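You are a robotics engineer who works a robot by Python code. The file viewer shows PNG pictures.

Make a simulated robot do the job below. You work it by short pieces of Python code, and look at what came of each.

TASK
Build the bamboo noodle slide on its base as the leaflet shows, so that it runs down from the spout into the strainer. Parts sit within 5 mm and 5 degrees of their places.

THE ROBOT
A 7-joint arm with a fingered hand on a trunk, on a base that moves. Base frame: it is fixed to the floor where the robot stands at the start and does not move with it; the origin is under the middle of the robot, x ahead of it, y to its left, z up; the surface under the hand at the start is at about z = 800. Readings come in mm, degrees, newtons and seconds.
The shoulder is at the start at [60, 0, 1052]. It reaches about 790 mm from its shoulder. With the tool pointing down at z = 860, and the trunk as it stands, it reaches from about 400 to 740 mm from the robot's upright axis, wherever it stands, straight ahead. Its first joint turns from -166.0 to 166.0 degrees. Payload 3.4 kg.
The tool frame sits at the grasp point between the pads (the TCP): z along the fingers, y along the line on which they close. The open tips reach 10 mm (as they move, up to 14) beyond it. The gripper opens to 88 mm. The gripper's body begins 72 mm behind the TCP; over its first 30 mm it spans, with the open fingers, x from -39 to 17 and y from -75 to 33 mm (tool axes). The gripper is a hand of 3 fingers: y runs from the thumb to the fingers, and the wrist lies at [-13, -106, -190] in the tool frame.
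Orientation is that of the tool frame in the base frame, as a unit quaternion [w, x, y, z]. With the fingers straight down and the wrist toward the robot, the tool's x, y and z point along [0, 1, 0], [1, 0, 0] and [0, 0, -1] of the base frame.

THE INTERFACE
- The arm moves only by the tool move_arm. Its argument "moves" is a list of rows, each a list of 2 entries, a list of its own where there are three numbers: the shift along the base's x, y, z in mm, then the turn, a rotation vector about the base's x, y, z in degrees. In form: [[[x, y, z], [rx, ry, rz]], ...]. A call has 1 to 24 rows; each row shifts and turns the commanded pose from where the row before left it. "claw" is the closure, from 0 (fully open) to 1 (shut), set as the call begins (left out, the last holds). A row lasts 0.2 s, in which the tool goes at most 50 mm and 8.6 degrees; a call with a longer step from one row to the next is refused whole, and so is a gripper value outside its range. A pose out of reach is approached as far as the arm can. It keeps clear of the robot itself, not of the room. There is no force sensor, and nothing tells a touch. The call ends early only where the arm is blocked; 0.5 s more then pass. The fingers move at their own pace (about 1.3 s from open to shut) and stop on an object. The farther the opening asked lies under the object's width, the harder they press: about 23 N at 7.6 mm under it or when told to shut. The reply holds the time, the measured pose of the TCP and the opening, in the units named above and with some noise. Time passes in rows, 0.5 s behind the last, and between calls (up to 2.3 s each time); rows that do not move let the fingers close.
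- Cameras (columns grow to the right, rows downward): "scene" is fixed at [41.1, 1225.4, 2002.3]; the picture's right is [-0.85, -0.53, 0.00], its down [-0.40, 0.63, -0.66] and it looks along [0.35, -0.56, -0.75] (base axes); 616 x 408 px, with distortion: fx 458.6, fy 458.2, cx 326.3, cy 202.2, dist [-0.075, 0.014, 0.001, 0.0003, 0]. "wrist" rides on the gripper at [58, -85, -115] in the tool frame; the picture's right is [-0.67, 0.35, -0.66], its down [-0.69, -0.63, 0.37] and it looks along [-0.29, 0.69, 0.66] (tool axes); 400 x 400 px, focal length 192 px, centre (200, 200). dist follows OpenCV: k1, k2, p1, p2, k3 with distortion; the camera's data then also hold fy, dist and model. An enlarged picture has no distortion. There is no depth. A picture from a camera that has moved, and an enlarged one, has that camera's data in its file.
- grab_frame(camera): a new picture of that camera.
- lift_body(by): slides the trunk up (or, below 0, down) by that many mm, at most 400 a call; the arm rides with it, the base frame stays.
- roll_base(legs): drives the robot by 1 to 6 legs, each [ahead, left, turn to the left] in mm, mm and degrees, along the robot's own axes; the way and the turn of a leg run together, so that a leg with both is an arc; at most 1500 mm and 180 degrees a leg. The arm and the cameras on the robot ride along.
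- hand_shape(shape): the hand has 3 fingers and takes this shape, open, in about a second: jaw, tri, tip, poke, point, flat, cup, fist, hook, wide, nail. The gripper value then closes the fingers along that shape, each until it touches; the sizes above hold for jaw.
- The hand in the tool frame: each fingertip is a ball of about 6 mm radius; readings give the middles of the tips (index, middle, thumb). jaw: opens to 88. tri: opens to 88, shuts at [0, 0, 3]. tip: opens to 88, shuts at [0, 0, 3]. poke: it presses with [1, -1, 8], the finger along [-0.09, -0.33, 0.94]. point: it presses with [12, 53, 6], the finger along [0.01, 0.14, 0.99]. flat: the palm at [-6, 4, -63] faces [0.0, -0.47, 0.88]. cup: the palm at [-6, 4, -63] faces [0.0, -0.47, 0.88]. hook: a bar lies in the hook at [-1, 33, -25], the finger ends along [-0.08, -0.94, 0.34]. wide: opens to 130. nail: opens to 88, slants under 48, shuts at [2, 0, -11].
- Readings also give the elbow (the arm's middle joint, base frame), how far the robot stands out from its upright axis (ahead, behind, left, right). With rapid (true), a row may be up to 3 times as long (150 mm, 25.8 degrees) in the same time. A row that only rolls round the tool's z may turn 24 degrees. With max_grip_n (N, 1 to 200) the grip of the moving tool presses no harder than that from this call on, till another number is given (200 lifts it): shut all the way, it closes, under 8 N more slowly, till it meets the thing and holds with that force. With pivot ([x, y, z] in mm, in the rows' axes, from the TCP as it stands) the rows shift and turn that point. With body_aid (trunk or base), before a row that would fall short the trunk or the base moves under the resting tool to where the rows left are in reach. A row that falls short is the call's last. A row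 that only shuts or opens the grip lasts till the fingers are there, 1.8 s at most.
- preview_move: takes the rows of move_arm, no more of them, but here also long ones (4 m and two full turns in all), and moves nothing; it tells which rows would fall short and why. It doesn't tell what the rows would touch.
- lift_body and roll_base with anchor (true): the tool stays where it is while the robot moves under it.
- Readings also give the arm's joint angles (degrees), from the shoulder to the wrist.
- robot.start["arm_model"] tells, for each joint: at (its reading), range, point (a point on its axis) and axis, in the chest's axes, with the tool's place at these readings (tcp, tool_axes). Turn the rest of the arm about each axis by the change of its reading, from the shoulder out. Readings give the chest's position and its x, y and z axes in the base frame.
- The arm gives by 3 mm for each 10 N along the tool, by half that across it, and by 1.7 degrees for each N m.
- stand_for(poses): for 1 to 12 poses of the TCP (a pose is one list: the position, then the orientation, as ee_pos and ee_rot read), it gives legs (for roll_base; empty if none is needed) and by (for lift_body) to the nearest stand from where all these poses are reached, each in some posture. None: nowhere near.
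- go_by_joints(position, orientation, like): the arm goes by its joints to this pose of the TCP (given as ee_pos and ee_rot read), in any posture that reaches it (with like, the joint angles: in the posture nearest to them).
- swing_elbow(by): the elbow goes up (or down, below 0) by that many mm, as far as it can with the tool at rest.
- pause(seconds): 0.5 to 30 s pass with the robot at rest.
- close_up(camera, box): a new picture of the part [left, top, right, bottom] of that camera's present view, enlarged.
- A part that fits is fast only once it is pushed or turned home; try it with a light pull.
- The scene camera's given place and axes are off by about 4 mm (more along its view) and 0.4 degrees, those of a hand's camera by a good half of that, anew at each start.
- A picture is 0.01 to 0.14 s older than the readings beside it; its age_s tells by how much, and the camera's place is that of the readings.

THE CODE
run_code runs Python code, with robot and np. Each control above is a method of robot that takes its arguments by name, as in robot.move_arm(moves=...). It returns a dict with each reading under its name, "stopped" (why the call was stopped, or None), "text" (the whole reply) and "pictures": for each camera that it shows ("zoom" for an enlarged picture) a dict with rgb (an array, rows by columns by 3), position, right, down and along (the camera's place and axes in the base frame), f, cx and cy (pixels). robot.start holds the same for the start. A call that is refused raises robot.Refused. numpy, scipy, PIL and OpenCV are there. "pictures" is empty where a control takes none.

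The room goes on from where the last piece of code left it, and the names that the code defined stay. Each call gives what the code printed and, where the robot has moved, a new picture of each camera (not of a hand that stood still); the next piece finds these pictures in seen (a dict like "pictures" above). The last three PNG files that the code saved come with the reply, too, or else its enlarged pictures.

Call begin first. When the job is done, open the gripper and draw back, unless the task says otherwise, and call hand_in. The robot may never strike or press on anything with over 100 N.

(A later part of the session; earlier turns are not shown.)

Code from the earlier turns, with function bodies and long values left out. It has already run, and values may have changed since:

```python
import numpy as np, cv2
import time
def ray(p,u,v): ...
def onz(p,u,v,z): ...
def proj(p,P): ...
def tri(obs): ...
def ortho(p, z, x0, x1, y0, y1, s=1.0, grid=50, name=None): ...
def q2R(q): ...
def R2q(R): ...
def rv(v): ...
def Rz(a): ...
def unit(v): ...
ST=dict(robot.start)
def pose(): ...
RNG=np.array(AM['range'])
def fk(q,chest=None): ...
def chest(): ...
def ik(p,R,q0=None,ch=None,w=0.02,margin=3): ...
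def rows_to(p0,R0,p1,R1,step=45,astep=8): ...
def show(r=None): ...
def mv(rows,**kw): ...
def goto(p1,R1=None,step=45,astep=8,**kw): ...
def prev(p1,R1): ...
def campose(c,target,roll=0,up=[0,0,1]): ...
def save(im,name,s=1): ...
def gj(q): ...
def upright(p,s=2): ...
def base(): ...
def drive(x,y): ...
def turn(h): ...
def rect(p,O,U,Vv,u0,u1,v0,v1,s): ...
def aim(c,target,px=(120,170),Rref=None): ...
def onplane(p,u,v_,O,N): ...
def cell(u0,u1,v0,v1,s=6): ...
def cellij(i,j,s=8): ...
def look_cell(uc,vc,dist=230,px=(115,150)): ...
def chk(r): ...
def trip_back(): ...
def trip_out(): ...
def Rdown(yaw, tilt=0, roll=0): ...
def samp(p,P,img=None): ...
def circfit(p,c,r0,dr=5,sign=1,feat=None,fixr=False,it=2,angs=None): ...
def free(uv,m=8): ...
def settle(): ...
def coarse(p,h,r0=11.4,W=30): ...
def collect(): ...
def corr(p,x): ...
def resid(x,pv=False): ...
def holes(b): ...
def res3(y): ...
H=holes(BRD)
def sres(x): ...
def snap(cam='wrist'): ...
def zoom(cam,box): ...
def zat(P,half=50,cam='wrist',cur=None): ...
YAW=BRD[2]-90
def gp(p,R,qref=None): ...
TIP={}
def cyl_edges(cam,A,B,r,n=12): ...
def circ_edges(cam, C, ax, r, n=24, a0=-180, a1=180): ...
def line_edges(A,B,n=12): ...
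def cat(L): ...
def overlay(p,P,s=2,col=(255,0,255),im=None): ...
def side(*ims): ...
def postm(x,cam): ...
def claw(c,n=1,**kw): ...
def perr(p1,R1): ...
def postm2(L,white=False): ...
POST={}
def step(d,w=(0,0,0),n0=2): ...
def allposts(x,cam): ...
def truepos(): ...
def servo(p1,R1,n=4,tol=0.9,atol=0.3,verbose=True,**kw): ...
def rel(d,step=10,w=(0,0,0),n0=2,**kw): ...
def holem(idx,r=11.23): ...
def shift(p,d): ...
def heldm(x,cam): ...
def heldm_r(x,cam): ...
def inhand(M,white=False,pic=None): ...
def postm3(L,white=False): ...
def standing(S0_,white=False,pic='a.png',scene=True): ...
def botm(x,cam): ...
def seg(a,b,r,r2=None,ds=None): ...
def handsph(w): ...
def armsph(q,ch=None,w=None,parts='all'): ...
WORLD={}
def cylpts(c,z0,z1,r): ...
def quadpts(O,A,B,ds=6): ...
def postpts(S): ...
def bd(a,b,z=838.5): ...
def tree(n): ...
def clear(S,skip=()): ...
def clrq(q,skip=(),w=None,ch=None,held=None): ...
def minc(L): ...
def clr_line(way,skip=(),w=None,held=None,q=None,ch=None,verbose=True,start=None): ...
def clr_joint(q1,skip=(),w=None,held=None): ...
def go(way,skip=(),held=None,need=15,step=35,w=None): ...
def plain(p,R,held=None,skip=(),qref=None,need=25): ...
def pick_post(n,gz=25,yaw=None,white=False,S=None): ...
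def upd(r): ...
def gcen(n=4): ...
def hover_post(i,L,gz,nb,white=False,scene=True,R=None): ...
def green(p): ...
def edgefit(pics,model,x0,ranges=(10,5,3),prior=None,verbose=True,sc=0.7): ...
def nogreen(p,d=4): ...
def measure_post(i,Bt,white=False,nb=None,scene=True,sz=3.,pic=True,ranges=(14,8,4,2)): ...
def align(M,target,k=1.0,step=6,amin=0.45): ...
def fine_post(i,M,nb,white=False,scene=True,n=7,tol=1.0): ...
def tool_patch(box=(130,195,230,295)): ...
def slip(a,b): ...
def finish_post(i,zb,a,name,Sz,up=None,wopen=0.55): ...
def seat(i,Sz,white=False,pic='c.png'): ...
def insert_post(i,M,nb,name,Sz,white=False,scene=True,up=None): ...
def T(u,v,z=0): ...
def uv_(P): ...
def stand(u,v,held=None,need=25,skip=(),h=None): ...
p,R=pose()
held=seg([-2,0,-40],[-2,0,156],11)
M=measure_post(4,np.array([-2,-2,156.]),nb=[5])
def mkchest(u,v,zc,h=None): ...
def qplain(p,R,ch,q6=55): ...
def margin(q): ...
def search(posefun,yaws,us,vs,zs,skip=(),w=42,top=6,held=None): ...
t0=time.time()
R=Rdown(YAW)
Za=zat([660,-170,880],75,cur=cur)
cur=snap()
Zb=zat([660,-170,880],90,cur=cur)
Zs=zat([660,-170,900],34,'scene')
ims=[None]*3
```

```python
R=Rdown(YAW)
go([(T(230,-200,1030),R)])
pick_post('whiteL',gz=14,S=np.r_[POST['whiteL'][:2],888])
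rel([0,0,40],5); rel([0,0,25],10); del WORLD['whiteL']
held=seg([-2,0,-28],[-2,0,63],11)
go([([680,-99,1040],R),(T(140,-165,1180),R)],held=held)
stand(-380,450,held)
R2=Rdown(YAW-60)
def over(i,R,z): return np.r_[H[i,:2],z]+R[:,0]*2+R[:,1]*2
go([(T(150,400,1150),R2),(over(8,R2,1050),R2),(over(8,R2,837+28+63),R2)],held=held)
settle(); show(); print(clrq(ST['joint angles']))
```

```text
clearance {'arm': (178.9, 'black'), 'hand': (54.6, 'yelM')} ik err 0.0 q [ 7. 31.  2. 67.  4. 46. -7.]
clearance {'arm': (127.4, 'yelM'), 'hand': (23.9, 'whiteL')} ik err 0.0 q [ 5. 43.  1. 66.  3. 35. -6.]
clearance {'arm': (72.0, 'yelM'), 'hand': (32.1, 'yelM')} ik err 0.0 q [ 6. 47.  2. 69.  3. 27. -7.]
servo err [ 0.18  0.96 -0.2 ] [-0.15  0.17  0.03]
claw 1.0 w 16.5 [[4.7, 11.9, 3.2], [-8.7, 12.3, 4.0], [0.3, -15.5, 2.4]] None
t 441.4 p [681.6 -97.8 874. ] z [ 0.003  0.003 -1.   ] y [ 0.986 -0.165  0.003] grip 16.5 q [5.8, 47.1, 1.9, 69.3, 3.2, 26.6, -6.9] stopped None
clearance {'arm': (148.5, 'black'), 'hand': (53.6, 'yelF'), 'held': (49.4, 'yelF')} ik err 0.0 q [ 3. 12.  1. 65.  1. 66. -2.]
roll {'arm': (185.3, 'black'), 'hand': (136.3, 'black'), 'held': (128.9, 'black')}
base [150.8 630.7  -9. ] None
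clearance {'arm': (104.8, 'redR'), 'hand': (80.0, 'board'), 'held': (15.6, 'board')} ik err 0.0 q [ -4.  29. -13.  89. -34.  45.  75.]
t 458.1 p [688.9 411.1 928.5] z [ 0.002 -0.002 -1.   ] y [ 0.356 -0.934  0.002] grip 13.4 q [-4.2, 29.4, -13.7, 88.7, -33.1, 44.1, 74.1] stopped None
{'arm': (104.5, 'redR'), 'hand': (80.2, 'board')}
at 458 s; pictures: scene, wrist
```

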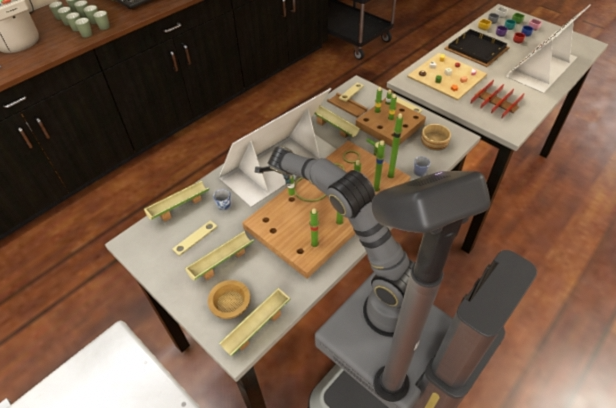

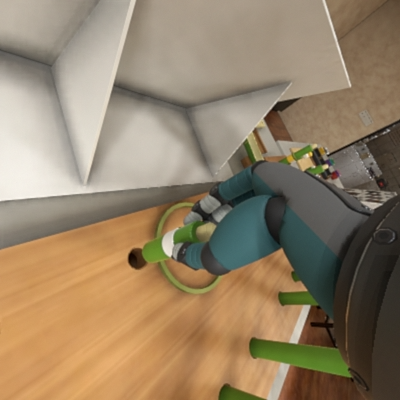

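```python
import inspect
def measure_post(i,Bt,white=False,nb=None,scene=True,sz=3.,pic=True,ranges=(14,8,4,2)):
    p,R=pose(); cur=snap(); G0=gcen(); Bg=p+R@Bt; idx=[i]+([] if nb is None else nb)
    d=np.linalg.norm(H[i]-cur['position'])
    uv=proj(cur,np.vstack([H[idx],Bg])); c=(uv.min(0)+uv.max(0))/2; half=max(34,(uv.max(0)-uv.min(0)).max()/2+22*192/d*1.3); c=np.clip(c,half,400-half)
    Za=zoom('wrist',[c[0]-half,c[1]-half,c[0]+half,c[1]+half]); Zb=zat(Bg*0.6+p*0.4,float(np.clip(50*400/d,45,60)),cur=cur)
    da=edgefit([nogreen(Za)],holem(idx),[0,0],ranges=(7,4,2),verbose=False,prior=[1,1]); qa=edgefit.q
    pics=[green(shift(Za,da)),green(shift(Zb,da))]; dc=[0,0]
    if scene:
        Zc=zat(H[i]+[0,0,40],34,'scene'); dc=edgefit([nogreen(Zc,2)],holem(idx),[0,0],ranges=(3,2),verbose=False,prior=[.3,.3]); pics.append(green(shift(Zc,dc)))
    p=p-np.r_[da,0]; top=Bt[2]-60 if not white else 32
    def geo(x):
        G=p+R@np.array([x[3],x[4],3.]); B=p+R@x[:3]; return B,unit(G-B)
    def m(x,cam):
        B,ax=geo(x); r=x[5] if cam['f']<2000 else x[6]
        return cat([cyl_edges(cam,B+ax*3,B+ax*top,r,24 if not white else 12),circ_edges(cam,B+ax*1,ax,r,20,-80,80)])
    x=edgefit(pics,m,np.r_[Bt,G0,10.62,10.4],ranges=ranges,prior=[10,10,sz,.4,.4,.07,.1],verbose=False)
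    B,ax=geo(x)
    print('holes',np.round(da,2),np.round(dc,2),'foot-hole',(B-H[i]).round(2),'tilt mrad',(ax[:2]*1000).round(1),'Bt',x[:3].round(1),'G',x[3:5].round(1),G0.round(1),'r',x[5:].round(2),'q',np.round(edgefit.q,2))
    if pic:
        ims=[overlay(q,np.vstack([m(x,q)[0],holem(idx)([0,0],q)[0]]),1.3) for q in pics]
        if scene: ims[2]=ims[2][:,130:660]
        save(side(*ims),'a.png')
    return dict(B=B,ax=ax,p=p,R=R,Bt=x[:3],axt=R.T@ax)
M=measure_post(8,np.array([-2,-2,63.]),white=True,sz=1.5)
```

```text
holes [-0.06 -0.3 ] [ 0.   -0.01] foot-hole [ 0.24 -2.33 28.18] tilt mrad [-6.9 51.3] Bt [-2.1 -0.3 63.6] G [-1.3 -3.2] [-1.6 -3.6] r [10.7  10.31] q [  0.26   0.99 132.  ]
at 458 s; pictures: a.png
```

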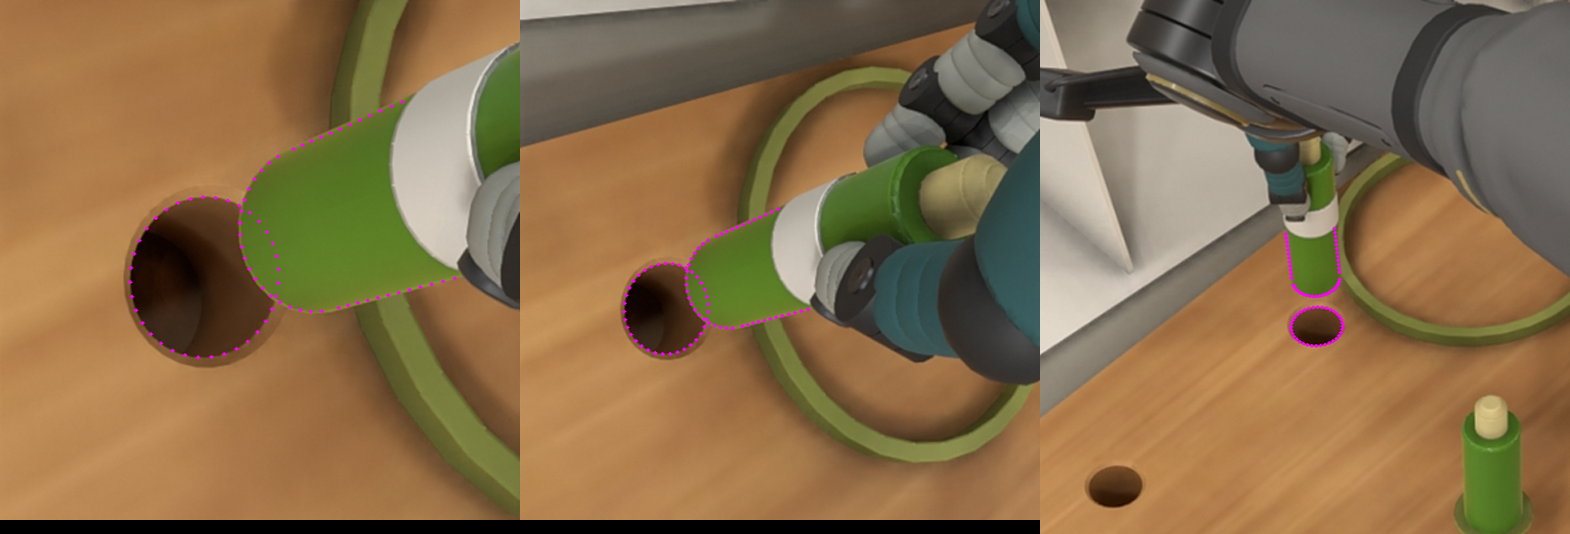

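```python
def fine_post(i,M,nb,white=False,scene=True,n=7,tol=1.0):
    at=0.025 if white else 0.018
    for k in range(n):
        e=M['B']-H[i]
        if e[2]<8 and np.linalg.norm(e[:2])<tol and np.linalg.norm(M['ax'][:2])<at: return M,True
        zt=13 if (e[2]>18 and (np.linalg.norm(e[:2])>3 or np.linalg.norm(M['ax'][:2])>at)) else 5.5
        r=align(M,H[i]+[0,0,zt],1.0 if k==0 else 0.75,amin=np.degrees(at)*0.8); assert not r['stopped']; settle()
        M=measure_post(i,M['Bt'],nb=nb,white=white,scene=scene,sz=1.0,ranges=(8,4,2))
    return M,False
insert_post(8,M,None,'whiteL',888,white=True,up=60); show()
p,R=pose(); go([(p+[0,0,120],R)]); seat(8,888)
```

```text
holes [-0.24 -0.19] [0.05 0.03] foot-hole [ 1.01 -1.48 10.69] tilt mrad [3.4 8.4] Bt [-1.4 -0.1 64.6] G [-0.3 -2.9] [-1.3 -3.5] r [10.81 10.45] q [  0.27   0.98 132.  ]
holes [ 0.36 -0.22] [-0.06 -0.02] foot-hole [ 1.06 -0.51  5.49] tilt mrad [-2.7 18.1] Bt [-1.3  0.9 66. ] G [-0.3 -2.6] [-1.3 -3.5] r [10.82 10.47] q [  0.29   0.95 132.  ]
holes [0.21 0.49] [-0.07  0.  ] foot-hole [-1.14  1.7   6.28] tilt mrad [-12.4 -11.6] Bt [ 0.2 -0.8 63.4] G [-0.  -2.7] [-1.3 -3.5] r [10.8  10.45] q [  0.23   0.97 132.  ]
holes [ 0.43 -0.01] [-0.03  0.  ] foot-hole [ 1.18 -1.07  4.34] tilt mrad [-23.1  13.5] Bt [ 0.2  1.5 66.1] G [-0.1 -2.3] [-1.3 -3.5] r [10.77 10.48] q [  0.35   0.84 132.  ]
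holes [-0.02  0.83] [-0.    0.03] foot-hole [-1.41 -0.25  5.8 ] tilt mrad [21.1 -2.7] Bt [-1.   0.1 64.9] G [-0.2 -2.8] [-1.3 -3.4] r [10.79 10.49] q [  0.28   0.93 132.  ]
holes [0.11 1.  ] [-0.07  0.01] foot-hole [-0.59  0.41  5.32] tilt mrad [ 6.6 -1.4] Bt [-1.4  0.9 64.7] G [-0.1 -2.3] [-1.5 -3.2] r [10.76 10.48] q [  0.26   0.99 132.  ]
entered? [688.3 411.2 895.4] (5, 2, 0.94)
Traceback (most recent call last):
  File "code67", line 11, in <module>
    insert_post(8,M,None,'whiteL',888,white=True,up=60); show()
    ~~~~~~~~~~~^^^^^^^^^^^^^^^^^^^^^^^^^^^^^^^^^^^^^^^^
  File "code57", line 7, in insert_post
    assert abs(s[0])<5 and abs(s[1])<6,'slip at the rim'
           ^^^^^^^^^^^^^^^^^^^^^^^^^^^
AssertionError: slip at the rim
at 468 s; pictures: scene, wrist, a.png, b.png
```

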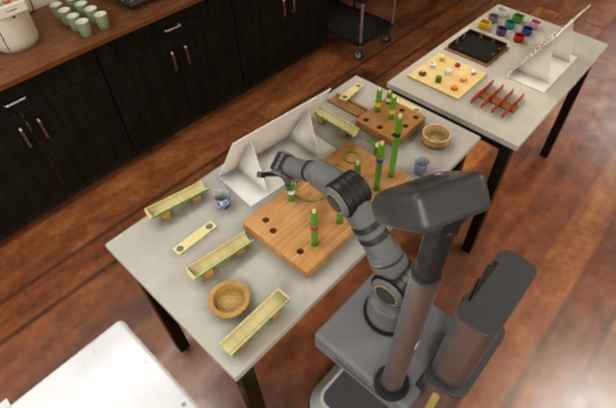

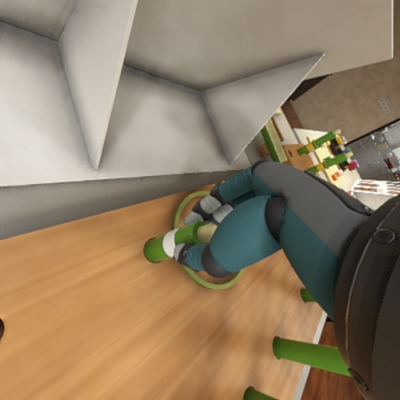

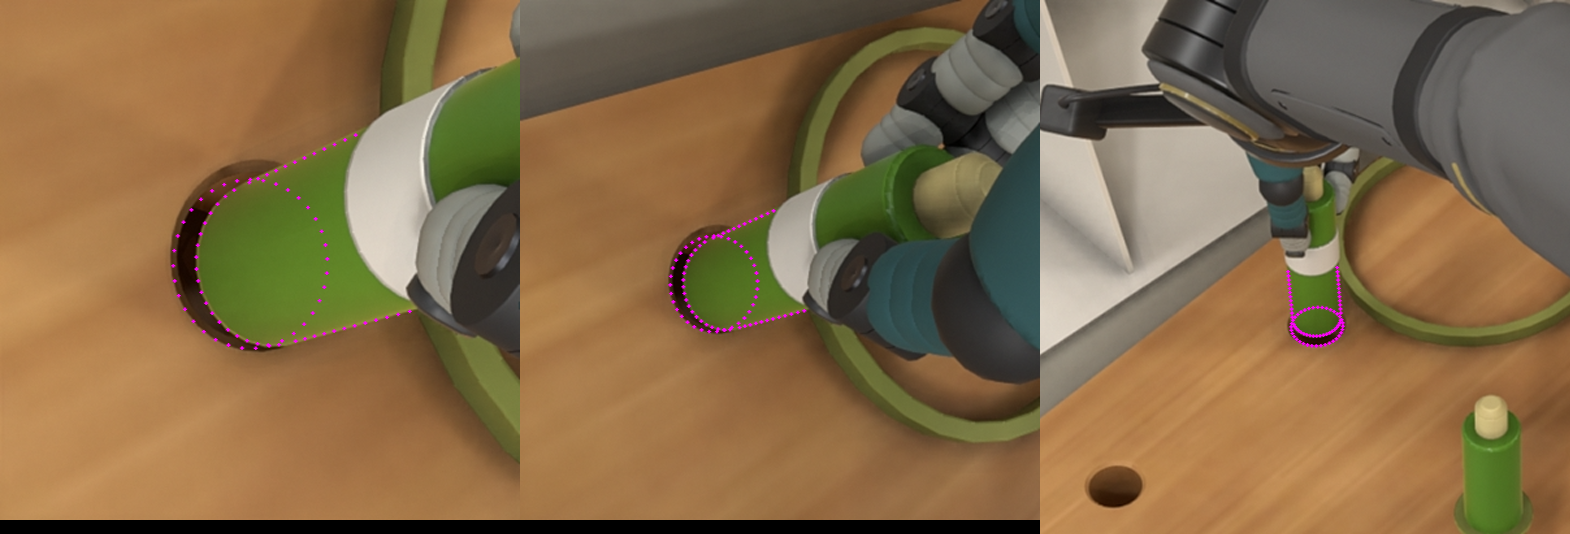

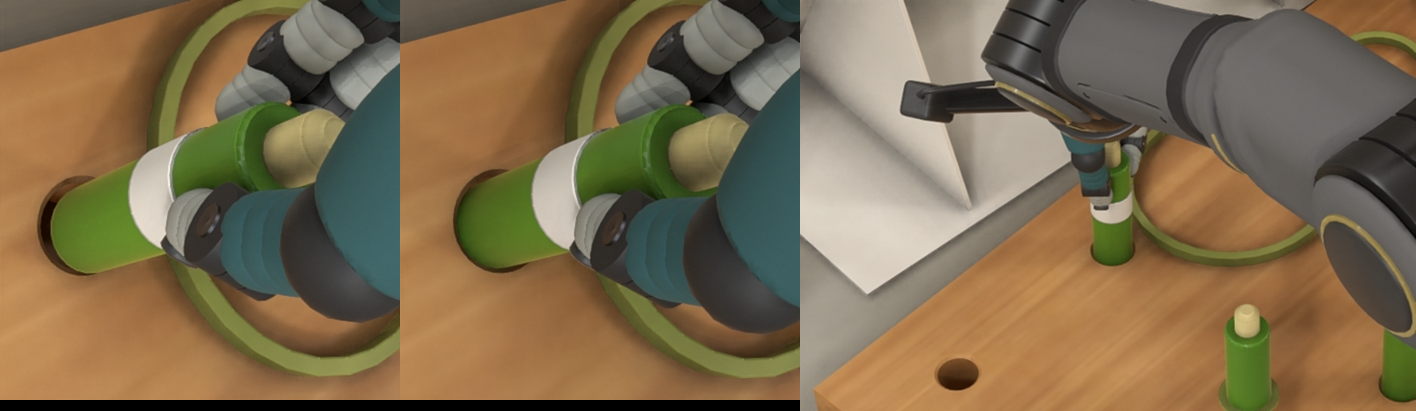

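```python
def insert_post(i,M,nb,name,Sz,white=False,scene=True,up=None):
    M,ok=fine_post(i,M,nb,white=white,scene=scene); assert ok
    a=tool_patch(); zb=pose()[0][2]-(M['B'][2]-811)
    rel([0,0,-(M['B'][2]-H[i,2])-6],2); b=tool_patch(); s=slip(a,b); print('entered?',pose()[0],s)
    save(side(a,b,zat(H[i]+[0,0,40],34,'scene')),'b.png')
    assert abs(s[0])<8 and abs(s[1])<8,'slip at the rim'
    finish_post(i,zb,b,name,Sz,up)
def finish_post(i,zb,a,name,Sz,up=None,wopen=0.55):
    r=rel([0,0,zb+4-pose()[0][2]],2.5); b=tool_patch(); s1=slip(a,b); print('at',pose()[0],'zb',round(zb,1),s1,r['stopped'])
    assert abs(s1[0])<9,'slip'
    r=rel([0,0,zb-1.0-pose()[0][2]],1.5); b=tool_patch(); print('at',pose()[0],slip(a,b),r['stopped'])
    claw(wopen,2); rel([0,0,up or 65],10); settle()
    WORLD[name]=postpts(np.r_[H[i,:2],Sz])
finish_post(8,811+64.5,tool_patch(),'whiteL',888,60)
p,R=pose(); go([(p+[0,0,120],R),(T(140,450,1180),Rdown(YAW))]); seat(8,888)
```

```text
at [688.5 410.  878.8] zb 875.5 (-1, -2, 0.91) None
at [688.6 410.2 875.4] (-3, -4, 0.83) None
claw 0.55 w 38.3 [[5.5, 24.4, 3.1], [-8.5, 26.2, 3.0], [-0.2, -26.9, 2.0]] None
clearance {'arm': (129.0, 'redR'), 'hand': (44.6, 'whiteL')} ik err 0.0 q [ 2.  5.  1. 74.  0. 64. -1.]
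post 8 shoulder z 887.5 side 0.2 [ 0.24  1.   20.  ]
at 479 s; pictures: scene, wrist, c.png
```

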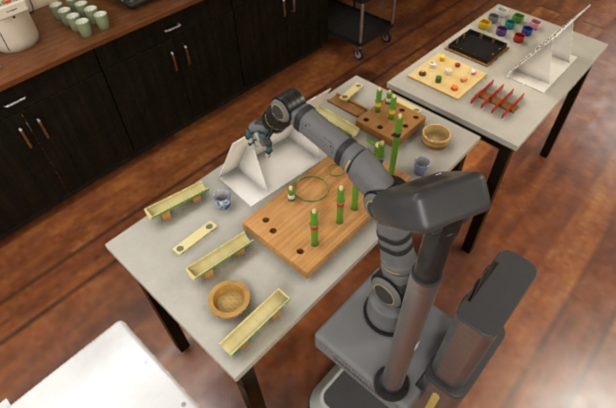

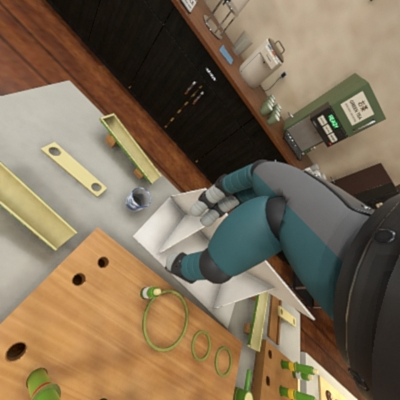

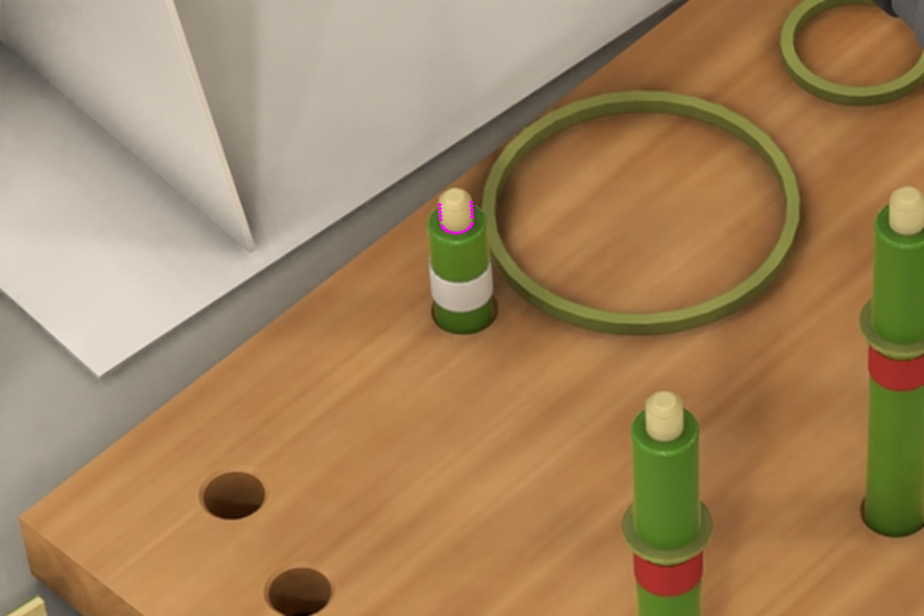

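```python
stand(-412,-165)
search(lambda y:(np.r_[POST['whiteR'][:2],874],Rdown(YAW+y)),[-40,-20,0,20,40],[-412],[-165],[1020,1100],skip=('whiteR',),top=10);
```

```text
roll {'arm': (195.1, 'black'), 'hand': (98.9, 'black')}
base [13.6 36.6 -8.9] None
(np.float64(101.1), 20, -412, -165, 1100, {'arm': (111.7, 'yelM'), 'hand': (42.2, 'yelF')}, array([ 30.,  76.,  21.,  34.,   9.,  45., -55.]))
(np.float64(100.9), 20, -412, -165, 1020, {'arm': (110.6, 'yelM'), 'hand': (42.2, 'yelF')}, array([ 29.,  68.,  19.,  33.,  10.,  53., -50.]))
(np.float64(80.5), 0, -412, -165, 1020, {'arm': (87.0, 'yelM'), 'hand': (21.5, 'yelM')}, array([ 26.,  58.,  13.,  52.,   5.,  36., -26.]))
(np.float64(79.7), 0, -412, -165, 1100, {'arm': (87.4, 'yelM'), 'hand': (21.5, 'yelM')}, array([ 27.,  66.,  15.,  52.,   2.,  28., -27.]))
(np.float64(79.3), -40, -412, -165, 1020, {'arm': (55.0, 'yelM'), 'hand': (20.1, 'yelM')}, array([  4.,  57., -17.,  54.,  -6.,  37.,  34.]))
(np.float64(78.7), -40, -412, -165, 1100, {'arm': (54.7, 'yelM'), 'hand': (20.1, 'yelM')}, array([  3.,  66., -20.,  55.,  -3.,  29.,  36.]))
(np.float64(73.9), -20, -412, -165, 1020, {'arm': (66.8, 'yelM'), 'hand': (15.6, 'yelM')}, array([15., 54., -2., 58., -1., 32.,  5.]))
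(np.float64(70.5), -20, -412, -165, 1100, {'arm': (66.7, 'yelM'), 'hand': (15.6, 'yelM')}, array([15., 62., -3., 58., -0., 23.,  5.]))
at 482 s; pictures: scene, wrist
```

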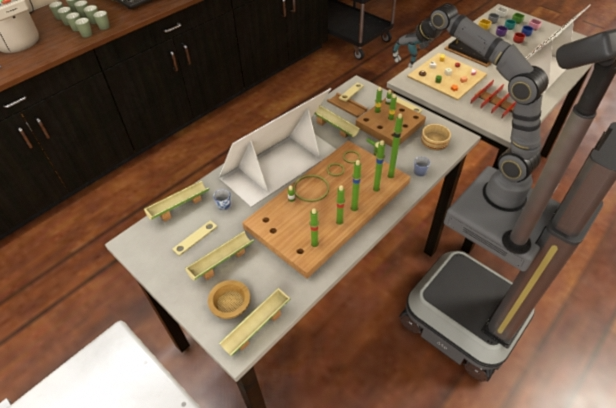

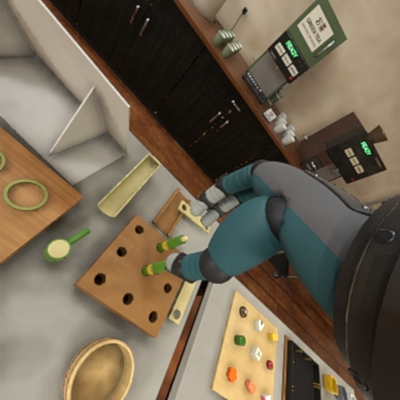

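```python
R=Rdown(YAW+10)
go([(T(190,-300,1040),R),(T(245,-335,1000),R)])
pick_post('whiteR',gz=14,S=np.r_[POST['whiteR'][:2],888],yaw=YAW+10)
rel([0,0,40],5); rel([0,0,25],10); del WORLD['whiteR']
held=seg([-2,0,-28],[-2,0,63],11)
go([(T(240,-335,1000),R),(T(190,-335,1070),R),(T(140,-165,1180),Rdown(YAW))],held=held)
stand(-390,500,held)
R2=Rdown(YAW-35)
go([(T(150,450,1130),R2),(over(7,R2,1050),R2),(over(7,R2,837+28+63),R2)],held=held)
settle(); show(); print(clrq(ST['joint angles']))
p,R=pose(); clr_line([(p-[0,0,55],R)],skip=('board',))
M=measure_post(7,np.array([-2,-1,64.]),white=True,sz=1.5,nb=[6])
```

```text
clearance {'arm': (204.7, 'black'), 'hand': (61.6, 'yelF')} ik err 0.0 q [ 23.  52.   1.  37.  21.  60. -37.]
clearance {'arm': (148.6, 'yelM'), 'hand': (25.7, 'whiteR')} ik err 0.0 q [ 22.  60.   1.  36.  22.  54. -40.]
clearance {'arm': (98.8, 'yelM'), 'hand': (31.9, 'yelM')} ik err 0.0 q [ 23.  62.   3.  43.  23.  45. -44.]
servo err [ 1.1 -0.6  0.4] [-0.24  0.24  0.21]
claw 1.0 w 15.9 [[5.3, 12.1, 4.1], [-9.1, 13.8, 3.5], [-0.4, -15.9, 1.7]] None
t 493.3 p [ 655.3 -243.8  873.6] z [ 0.004  0.004 -1.   ] y [1.    0.006 0.004] grip 15.9 q [23.6, 61.3, 3.5, 44.4, 22.9, 44.3, -44.1] stopped None
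clearance {'arm': (167.4, 'yelM'), 'hand': (49.9, 'yelF'), 'held': (48.9, 'yelF')} ik err 0.0 q [ 3. 14.  0. 63.  1. 66. -2.]
roll {'arm': (186.0, 'black'), 'hand': (135.9, 'black'), 'held': (127.8, 'black')}
base [152.1 683.2  -8.9] None
clearance {'arm': (116.3, 'redR'), 'hand': (80.0, 'board'), 'held': (15.6, 'board')} ik err 0.0 q [ -7.  24. -10.  97. -31.  32.  56.]
t 509.7 p [709.3 530.3 928.7] z [-0.003  0.007 -1.   ] y [ 0.717 -0.697 -0.007] grip 13.8 q [-6.8, 24.3, -10.6, 95.9, -28.8, 32.1, 54.4] stopped None
{'arm': (117.6, 'redR'), 'hand': (80.8, 'board')}
clearance {'arm': (83.1, 'redR'), 'hand': (61.2, 'table')} ik err 0.0 q [-10.  30. -14.  99. -32.  24.  61.]
holes [0.59 0.16] [-0.04  0.13] foot-hole [ 0.83 -1.82 28.02] tilt mrad [-9.6 10.9] Bt [-1.5 -0.2 63.9] G [-1.2 -1.5] [-1.7 -2.1] r [10.69 10.36] q [  0.23   0.99 132.  ]
at 510 s; pictures: scene, wrist, a.png
```

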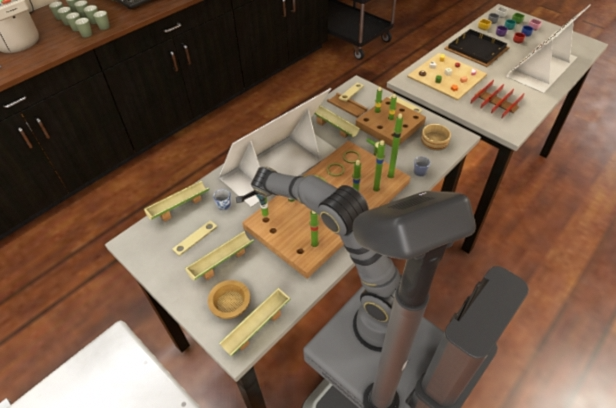

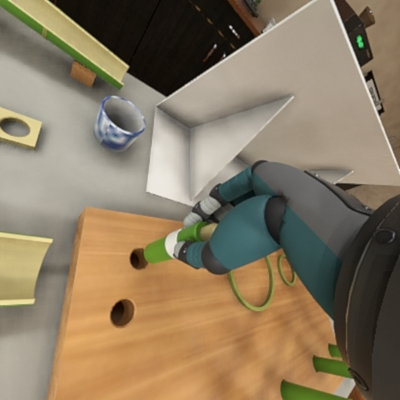

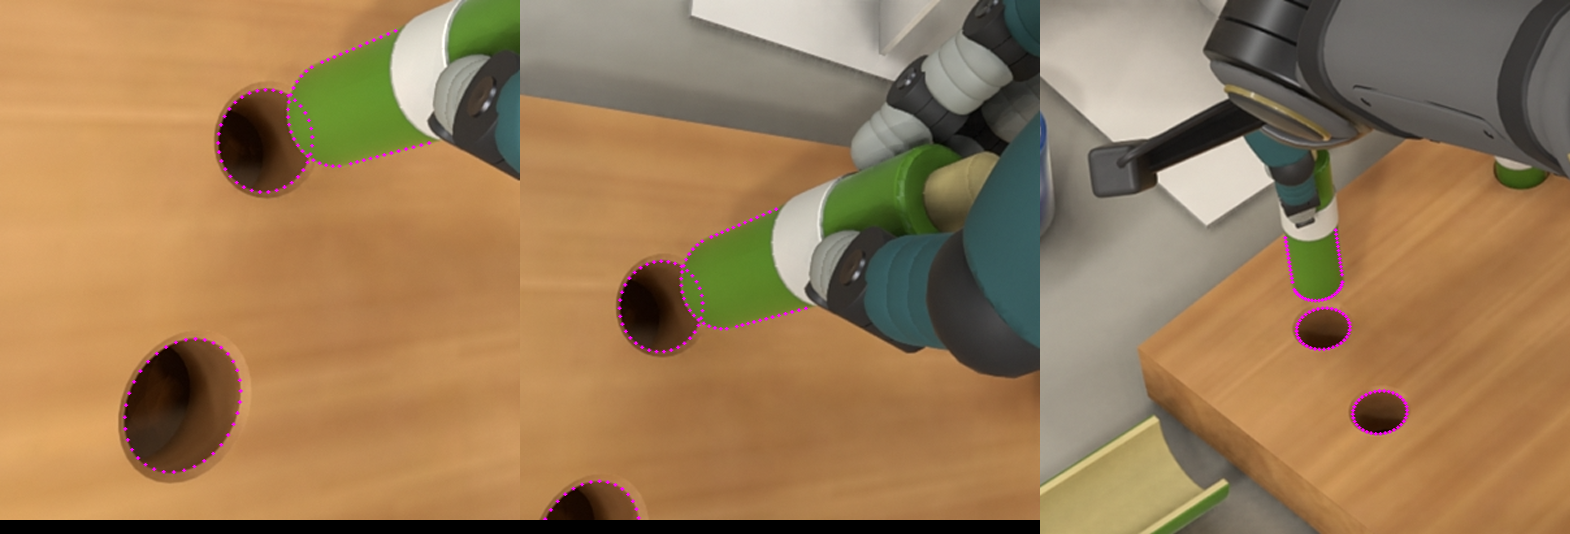

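```python
insert_post(7,M,[6],'whiteR',888,white=True,up=60)
p,R=pose(); go([(p+[0,0,120],R),(T(140,500,1180),Rdown(YAW))]); seat(7,888)
stand(-412,-165)
R=Rdown(YAW)
go([(T(190,-265,1060),R)])
pick_post('yelM',gz=20,S=np.r_[POST['yelM'][:2],940])
rel([0,0,40],5); rel([0,0,25],10); del WORLD['yelM']
held=seg([-2,0,-36],[-2,0,109],11)
go([(T(185,-265,1090),R),(T(140,-165,1180),R)],held=held)
stand(-420,500,held)
R2=Rdown(YAW-35)
go([(T(135,450,1130),R2),(over(6,R2,1050),R2),(over(6,R2,837+28+109),R2)],held=held)
settle(); show(); print(clrq(ST['joint angles']))
p,R=pose(); clr_line([(p-[0,0,55],R)],skip=('board',))
M=measure_post(6,np.array([-2,-1,109.]),sz=1.5)
```

```text
holes [1.22 1.02] [-0.09  0.15] foot-hole [-0.34  0.54  5.  ] tilt mrad [ 0.  20.1] Bt [-3.1 -0.9 63.3] G [-2.2 -2.2] [-1.8 -2.1] r [10.71 10.39] q [  0.02   1.   132.  ]
entered? [710.3 535.1 895. ] (1, -1, 0.97)
at [708.9 534.5 876.6] zb 874.3 (0, -1, 0.84) None
at [708.9 533.7 874.1] (0, -1, 0.79) None
claw 0.55 w 38.0 [[5.7, 24.8, 3.5], [-8.7, 26.1, 2.6], [0.5, -26.0, 3.1]] None
clearance {'arm': (138.1, 'redR'), 'hand': (44.3, 'whiteR')} ik err 0.0 q [ 1.  7. -1. 72.  1. 64. -1.]
post 7 shoulder z 887.5 side -0.1 [ 0.23  1.   20.  ]
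roll {'arm': (196.9, 'black'), 'hand': (99.9, 'black')}
base [19.6 49.4 -9.7] None
clearance {'arm': (227.4, 'black'), 'hand': (93.0, 'yelM')} ik err 0.0 q [ 14.  26.  -2.  68.  13.  51. -21.]
clearance {'arm': (193.1, 'yelM'), 'hand': (23.4, 'yelM')} ik err 0.0 q [ 14.  28.  -1.  79.  16.  38. -24.]
clearance {'arm': (136.3, 'yelM'), 'hand': (18.1, 'yelF')} ik err 0.0 q [ 16.  32.   1.  85.  18.  28. -28.]
servo err [-0.16  0.43  0.3 ] [ 0.06 -0.25  0.19]
claw 1.0 w 11.0 [[5.1, 9.9, 4.3], [-9.3, 12.3, 4.1], [-0.1, -16.5, 3.0]] None
t 535.3 p [ 600.5 -158.6  920.3] z [-0.004 -0.001 -1.   ] y [ 0.986 -0.168 -0.004] grip 11.0 q [15.5, 32.6, 0.9, 84.2, 17.7, 28.6, -27.8] stopped None
Traceback (most recent call last):
  File "code71", line 7, in <module>
    pick_post('yelM',gz=20,S=np.r_[POST['yelM'][:2],940])
    ~~~~~~~~~^^^^^^^^^^^^^^^^^^^^^^^^^^^^^^^^^^^^^^^^^^^^
  File "code52", line 23, in pick_post
    assert 12<ST['grip_width']<19
           ^^^^^^^^^^^^^^^^^^^^^^
AssertionError
at 535 s; pictures: scene, wrist, a.png, b.png, c.png
```

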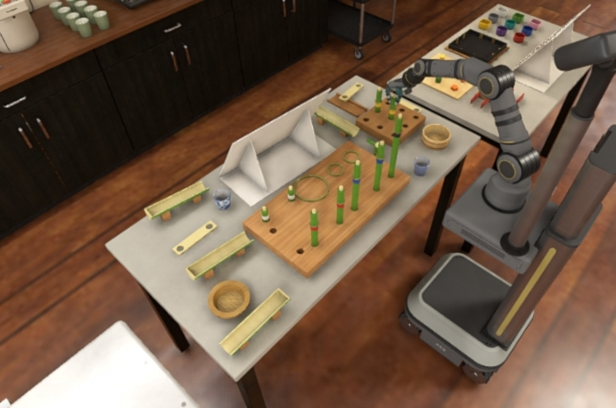

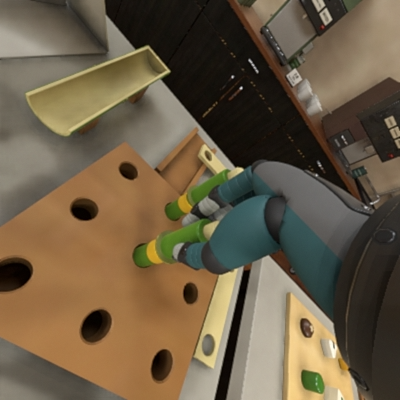

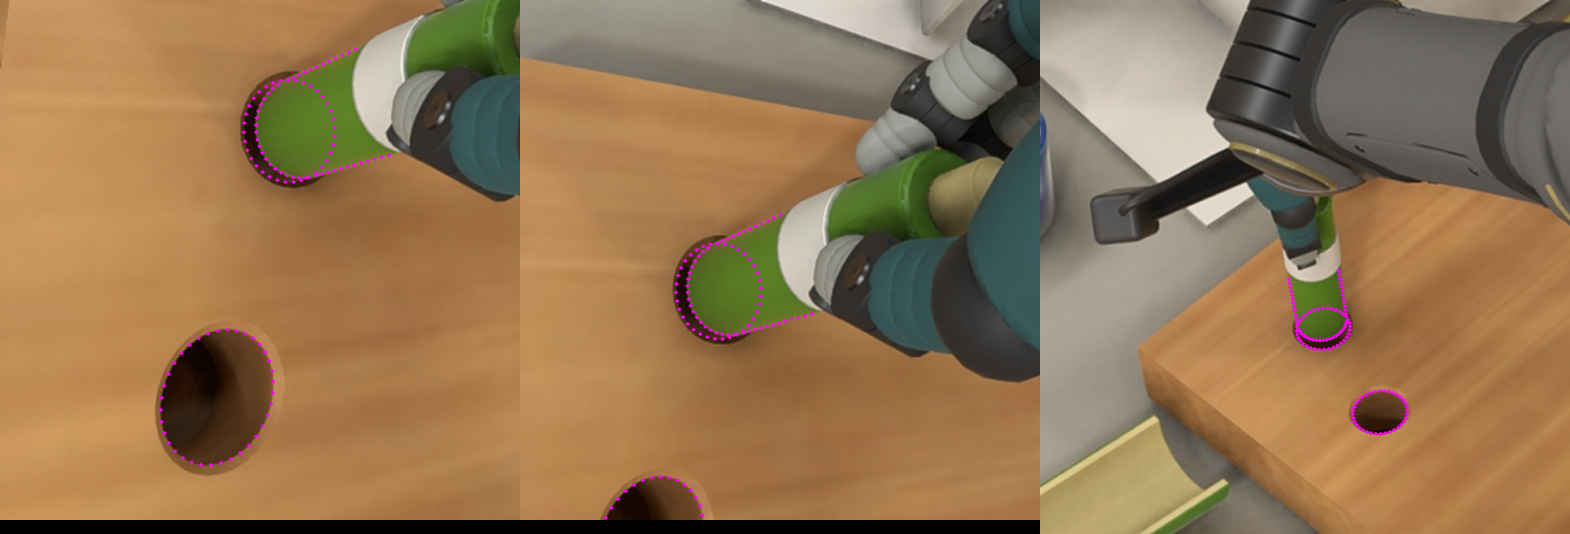

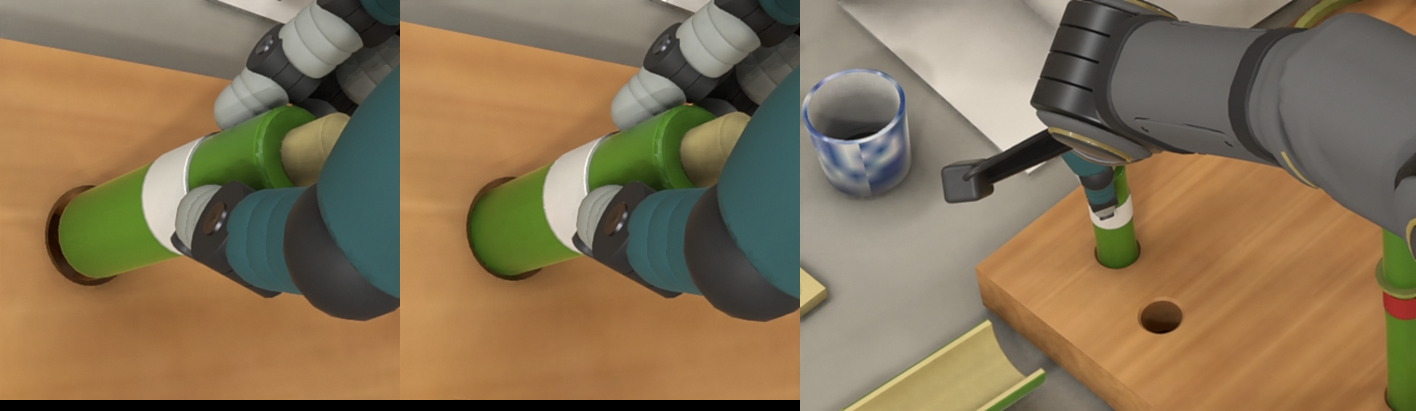

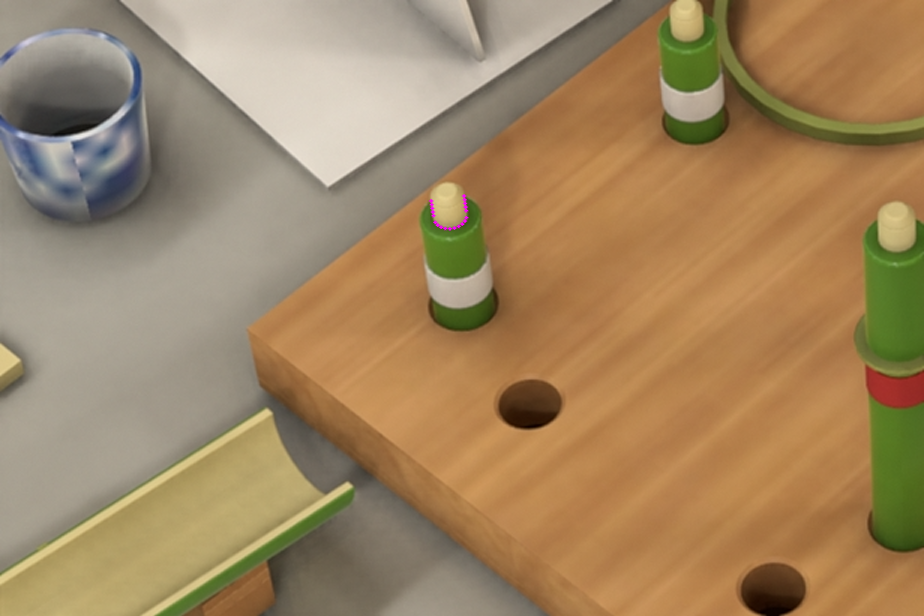

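```python
rel([0,0,40],5); rel([0,0,25],10); show(); del WORLD['yelM']
R=Rdown(YAW); held=seg([-2,0,-36],[-2,0,109],11)
go([(T(185,-265,1090),R),(T(140,-165,1180),R)],held=held)
stand(-420,500,held)
R2=Rdown(YAW-35)
go([(T(135,450,1130),R2),(over(6,R2,1050),R2),(over(6,R2,837+28+109),R2)],held=held)
settle(); show(); print(clrq(ST['joint angles']))
p,R=pose(); clr_line([(p-[0,0,55],R)],skip=('board',))
M=measure_post(6,np.array([-2,-1,109.]),sz=1.5)
```

```text
t 538.5 p [ 602.2 -159.   985.2] z [-0.003  0.    -1.   ] y [ 0.987 -0.158 -0.003] grip 11.6 q [14.3, 28.8, -0.9, 77.9, 15.4, 38.5, -24.4] stopped None
clearance {'arm': (212.0, 'black'), 'hand': (61.3, 'yelF'), 'held': (44.0, 'yelF')} ik err 0.0 q [ 2. 14. -2. 62.  3. 67. -4.]
roll {'arm': (186.9, 'black'), 'hand': (128.8, 'black'), 'held': (116.0, 'black')}
base [114.1 694.8  -9.1] None
clearance {'arm': (141.6, 'redR'), 'hand': (66.9, 'whiteR'), 'held': (15.6, 'board')} ik err 0.0 q [-10.  18. -12.  96. -28.  38.  53.]
t 549.5 p [662.1 553.8 975. ] z [ 0.004 -0.    -1.   ] y [ 0.715 -0.699  0.003] grip 10.7 q [-10.0, 17.8, -11.8, 96.0, -27.3, 38.1, 52.2] stopped None
{'arm': (141.9, 'redR'), 'hand': (67.4, 'whiteR')}
clearance {'arm': (98.6, 'redR'), 'hand': (26.9, 'whiteR')} ik err 0.0 q [-12.  22. -14. 101. -32.  30.  59.]
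holes [0.64 0.23] [-0.04 -0.03] foot-hole [-4.43 -1.84 29.39] tilt mrad [28.9 12.3] Bt [ -5.3  -4.2 108.8] G [-1.9 -2.6] [-1.4 -2.6] r [10.74 10.39] q [  0.24   0.99 204.  ]
at 550 s; pictures: scene, wrist, a.png
```

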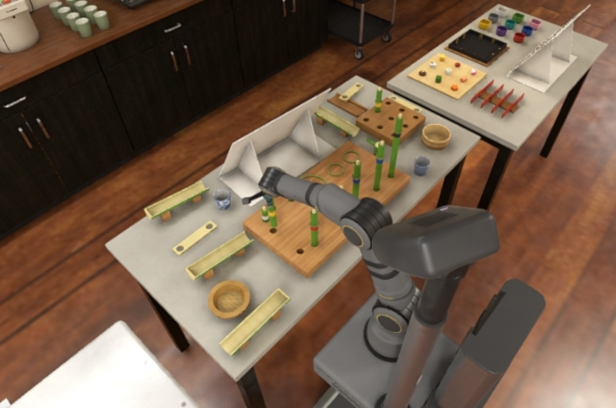

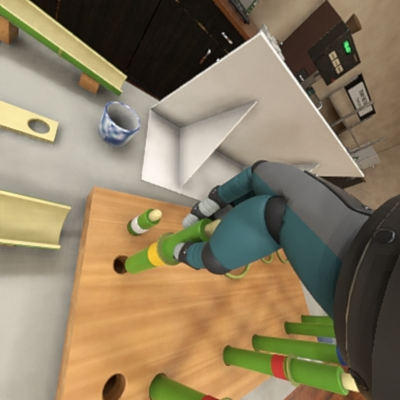

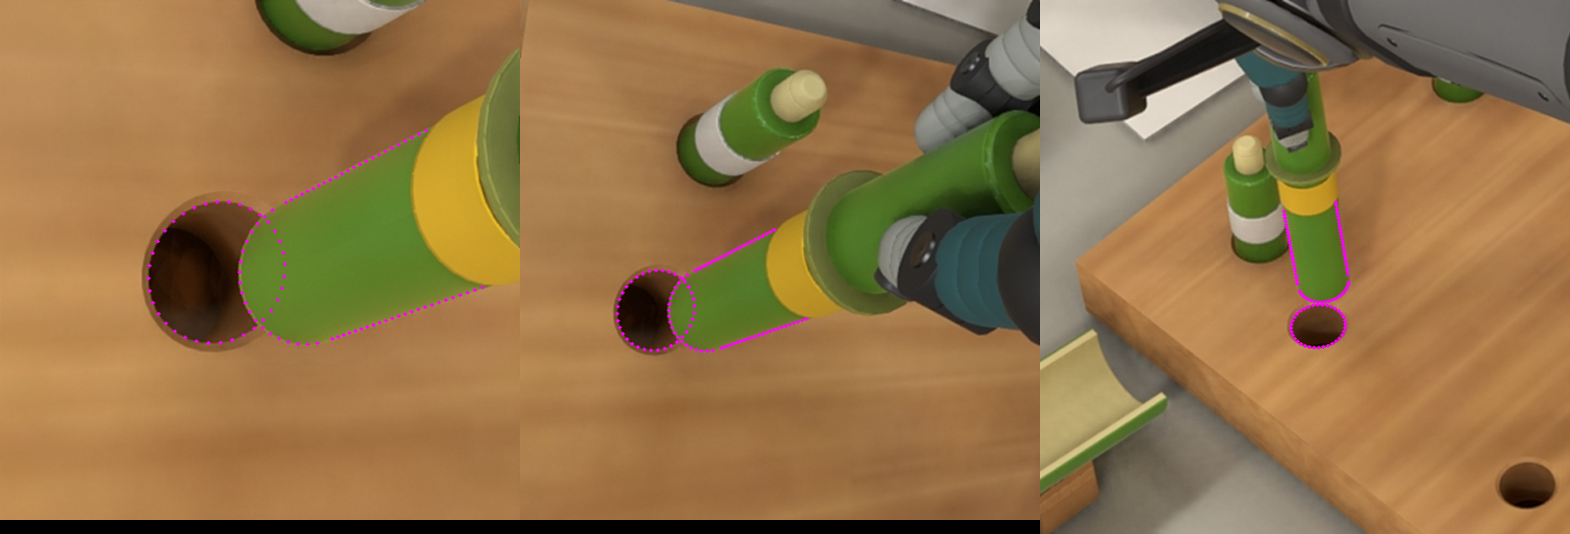

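```python
insert_post(6,M,None,'yelM',940,up=65)
p,R=pose(); go([(p+[0,0,100],R),(T(140,500,1180),Rdown(YAW))]); seat(6,940)
for y in (-60,-45,-30,-15,0,15,30):
    R=Rdown(YAW+y); Hs=handsph(36); Hs=np.c_[Hs[:,:3]@R.T+over(5,R,926),Hs[:,3]]; print(y,clear(Hs))
```

```text
holes [-0.77  0.23] [-0.02  0.  ] foot-hole [-0.88  2.26 12.99] tilt mrad [ 16.4 -16.8] Bt [ -5.1  -6.7 109.6] G [-2.2 -3. ] [-1.6 -2.7] r [10.77 10.41] q [  0.2    0.97 204.  ]
holes [-1.04  0.64] [-0.07 -0.03] foot-hole [ 1.88 -2.16  3.58] tilt mrad [-8.3 34.3] Bt [ -6.8  -2.7 112. ] G [-2.2 -2.8] [-1.5 -2.7] r [10.83 10.44] q [  0.25   0.99 204.  ]
holes [0.04 0.02] [-0.1  -0.02] foot-hole [ 1.58 -0.53  3.43] tilt mrad [-5.4 11. ] Bt [ -6.5  -2.1 114. ] G [-1.9 -2.3] [-1.5 -2.6] r [10.86 10.37] q [  0.26   0.96 203.  ]
holes [-0.29  0.02] [-0.1  -0.02] foot-hole [-2.04  2.53  8.56] tilt mrad [-0.6 -7.9] Bt [ -6.1  -5.  109.7] G [-2.7 -3.5] [-1.4 -2.7] r [10.78 10.4 ] q [  0.22   0.98 195.  ]
holes [-1.17  0.16] [-0.11 -0.01] foot-hole [ 1.11 -0.46  3.96] tilt mrad [-7.2  7. ] Bt [ -6.6  -2.6 111.5] G [-2.4 -3.1] [-1.2 -2.7] r [10.78 10.45] q [  0.25   0.97 204.  ]
holes [ 0.11 -0.8 ] [-0.11 -0.01] foot-hole [-2.37  4.47 10.7 ] tilt mrad [  8.3 -40.5] Bt [ -3.6  -8.3 106. ] G [-2.3 -3.9] [-0.7 -2.6] r [10.66 10.37] q [  0.26   0.99 196.  ]
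holes [-0.44  0.19] [-0.02  0.04] foot-hole [ 2.73 -4.53  0.56] tilt mrad [-6.7 38.7] Bt [ -5.3  -2.4 111.4] G [-0.5 -2.3] [-0.4 -2.7] r [10.85 10.44] q [  0.25   0.98 204.  ]
Traceback (most recent call last):
  File "code73", line 2, in <module>
    insert_post(6,M,None,'yelM',940,up=65)
    ~~~~~~~~~~~^^^^^^^^^^^^^^^^^^^^^^^^^^^
  File "code68", line 3, in insert_post
    M,ok=fine_post(i,M,nb,white=white,scene=scene); assert ok
                                                           ^^
AssertionError
at 559 s; pictures: scene, wrist, a.png
```

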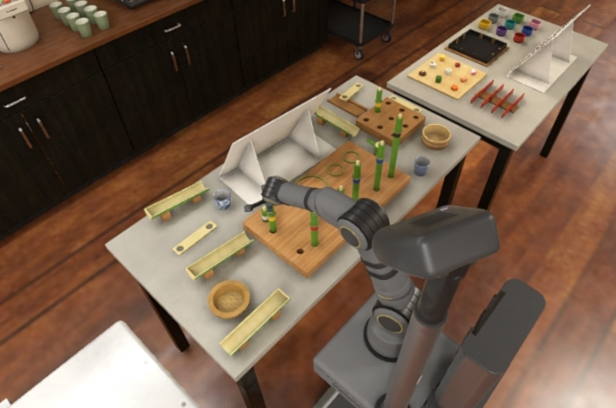

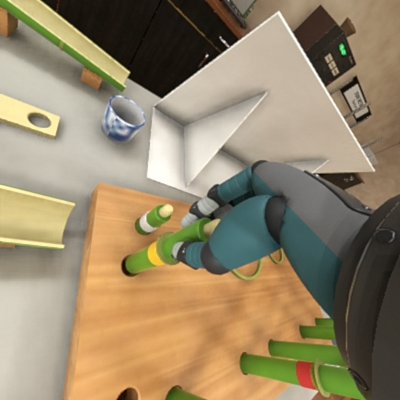

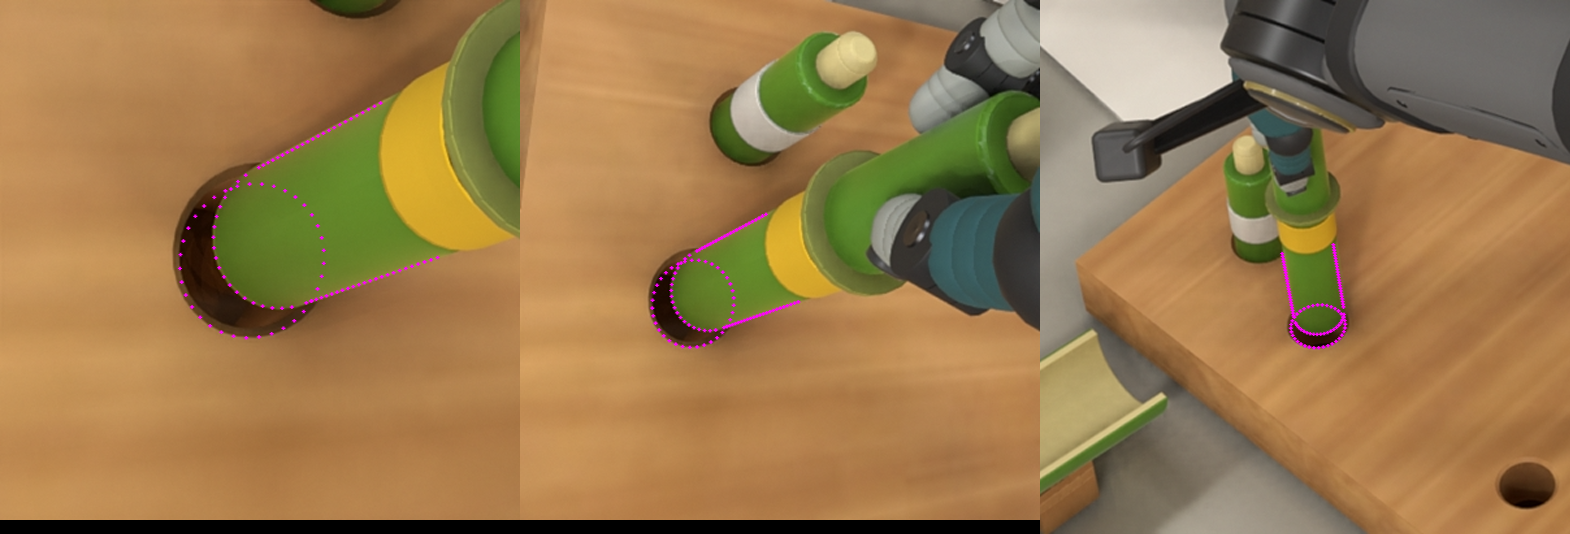

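```python
rel([0,0,18]); settle()
cur=snap(); zz=zat(H[6],34,cur=cur)
def two(x,cam): return cat([circ_edges(cam,H[6]+[x[0],x[1],0],[0,0,1],11.23,36),circ_edges(cam,H[6]+[x[0],x[1],x[2]],[0,0,1],x[3],36)])
d=edgefit([nogreen(zz)],holem([6]),[0,0],ranges=(8,4,2))
x=edgefit([nogreen(zz)],two,[*d,1.6,12.8],ranges=(4,3,2))
save(overlay(zz,two(x,zz)[0]),'b.png')
M=measure_post(6,np.array([-5.5,-4,109.]),sz=0.2)
```

```text
fit [ 0.76 -0.18] med 0.79 inl 0.60 n 25
fit [ 1.2   0.    4.   12.66] med 0.19 inl 0.76 n 49
holes [ 0.74 -0.22] [-0.04 -0.06] foot-hole [ 1.63 -4.71 19.88] tilt mrad [-11.8  56.9] Bt [ -6.4  -1.3 109.1] G [-0.8 -2.9] [-0.7 -3.1] r [10.77 10.46] q [  0.24   0.96 204.  ]
at 560 s; pictures: scene, wrist, b.png, a.png
```

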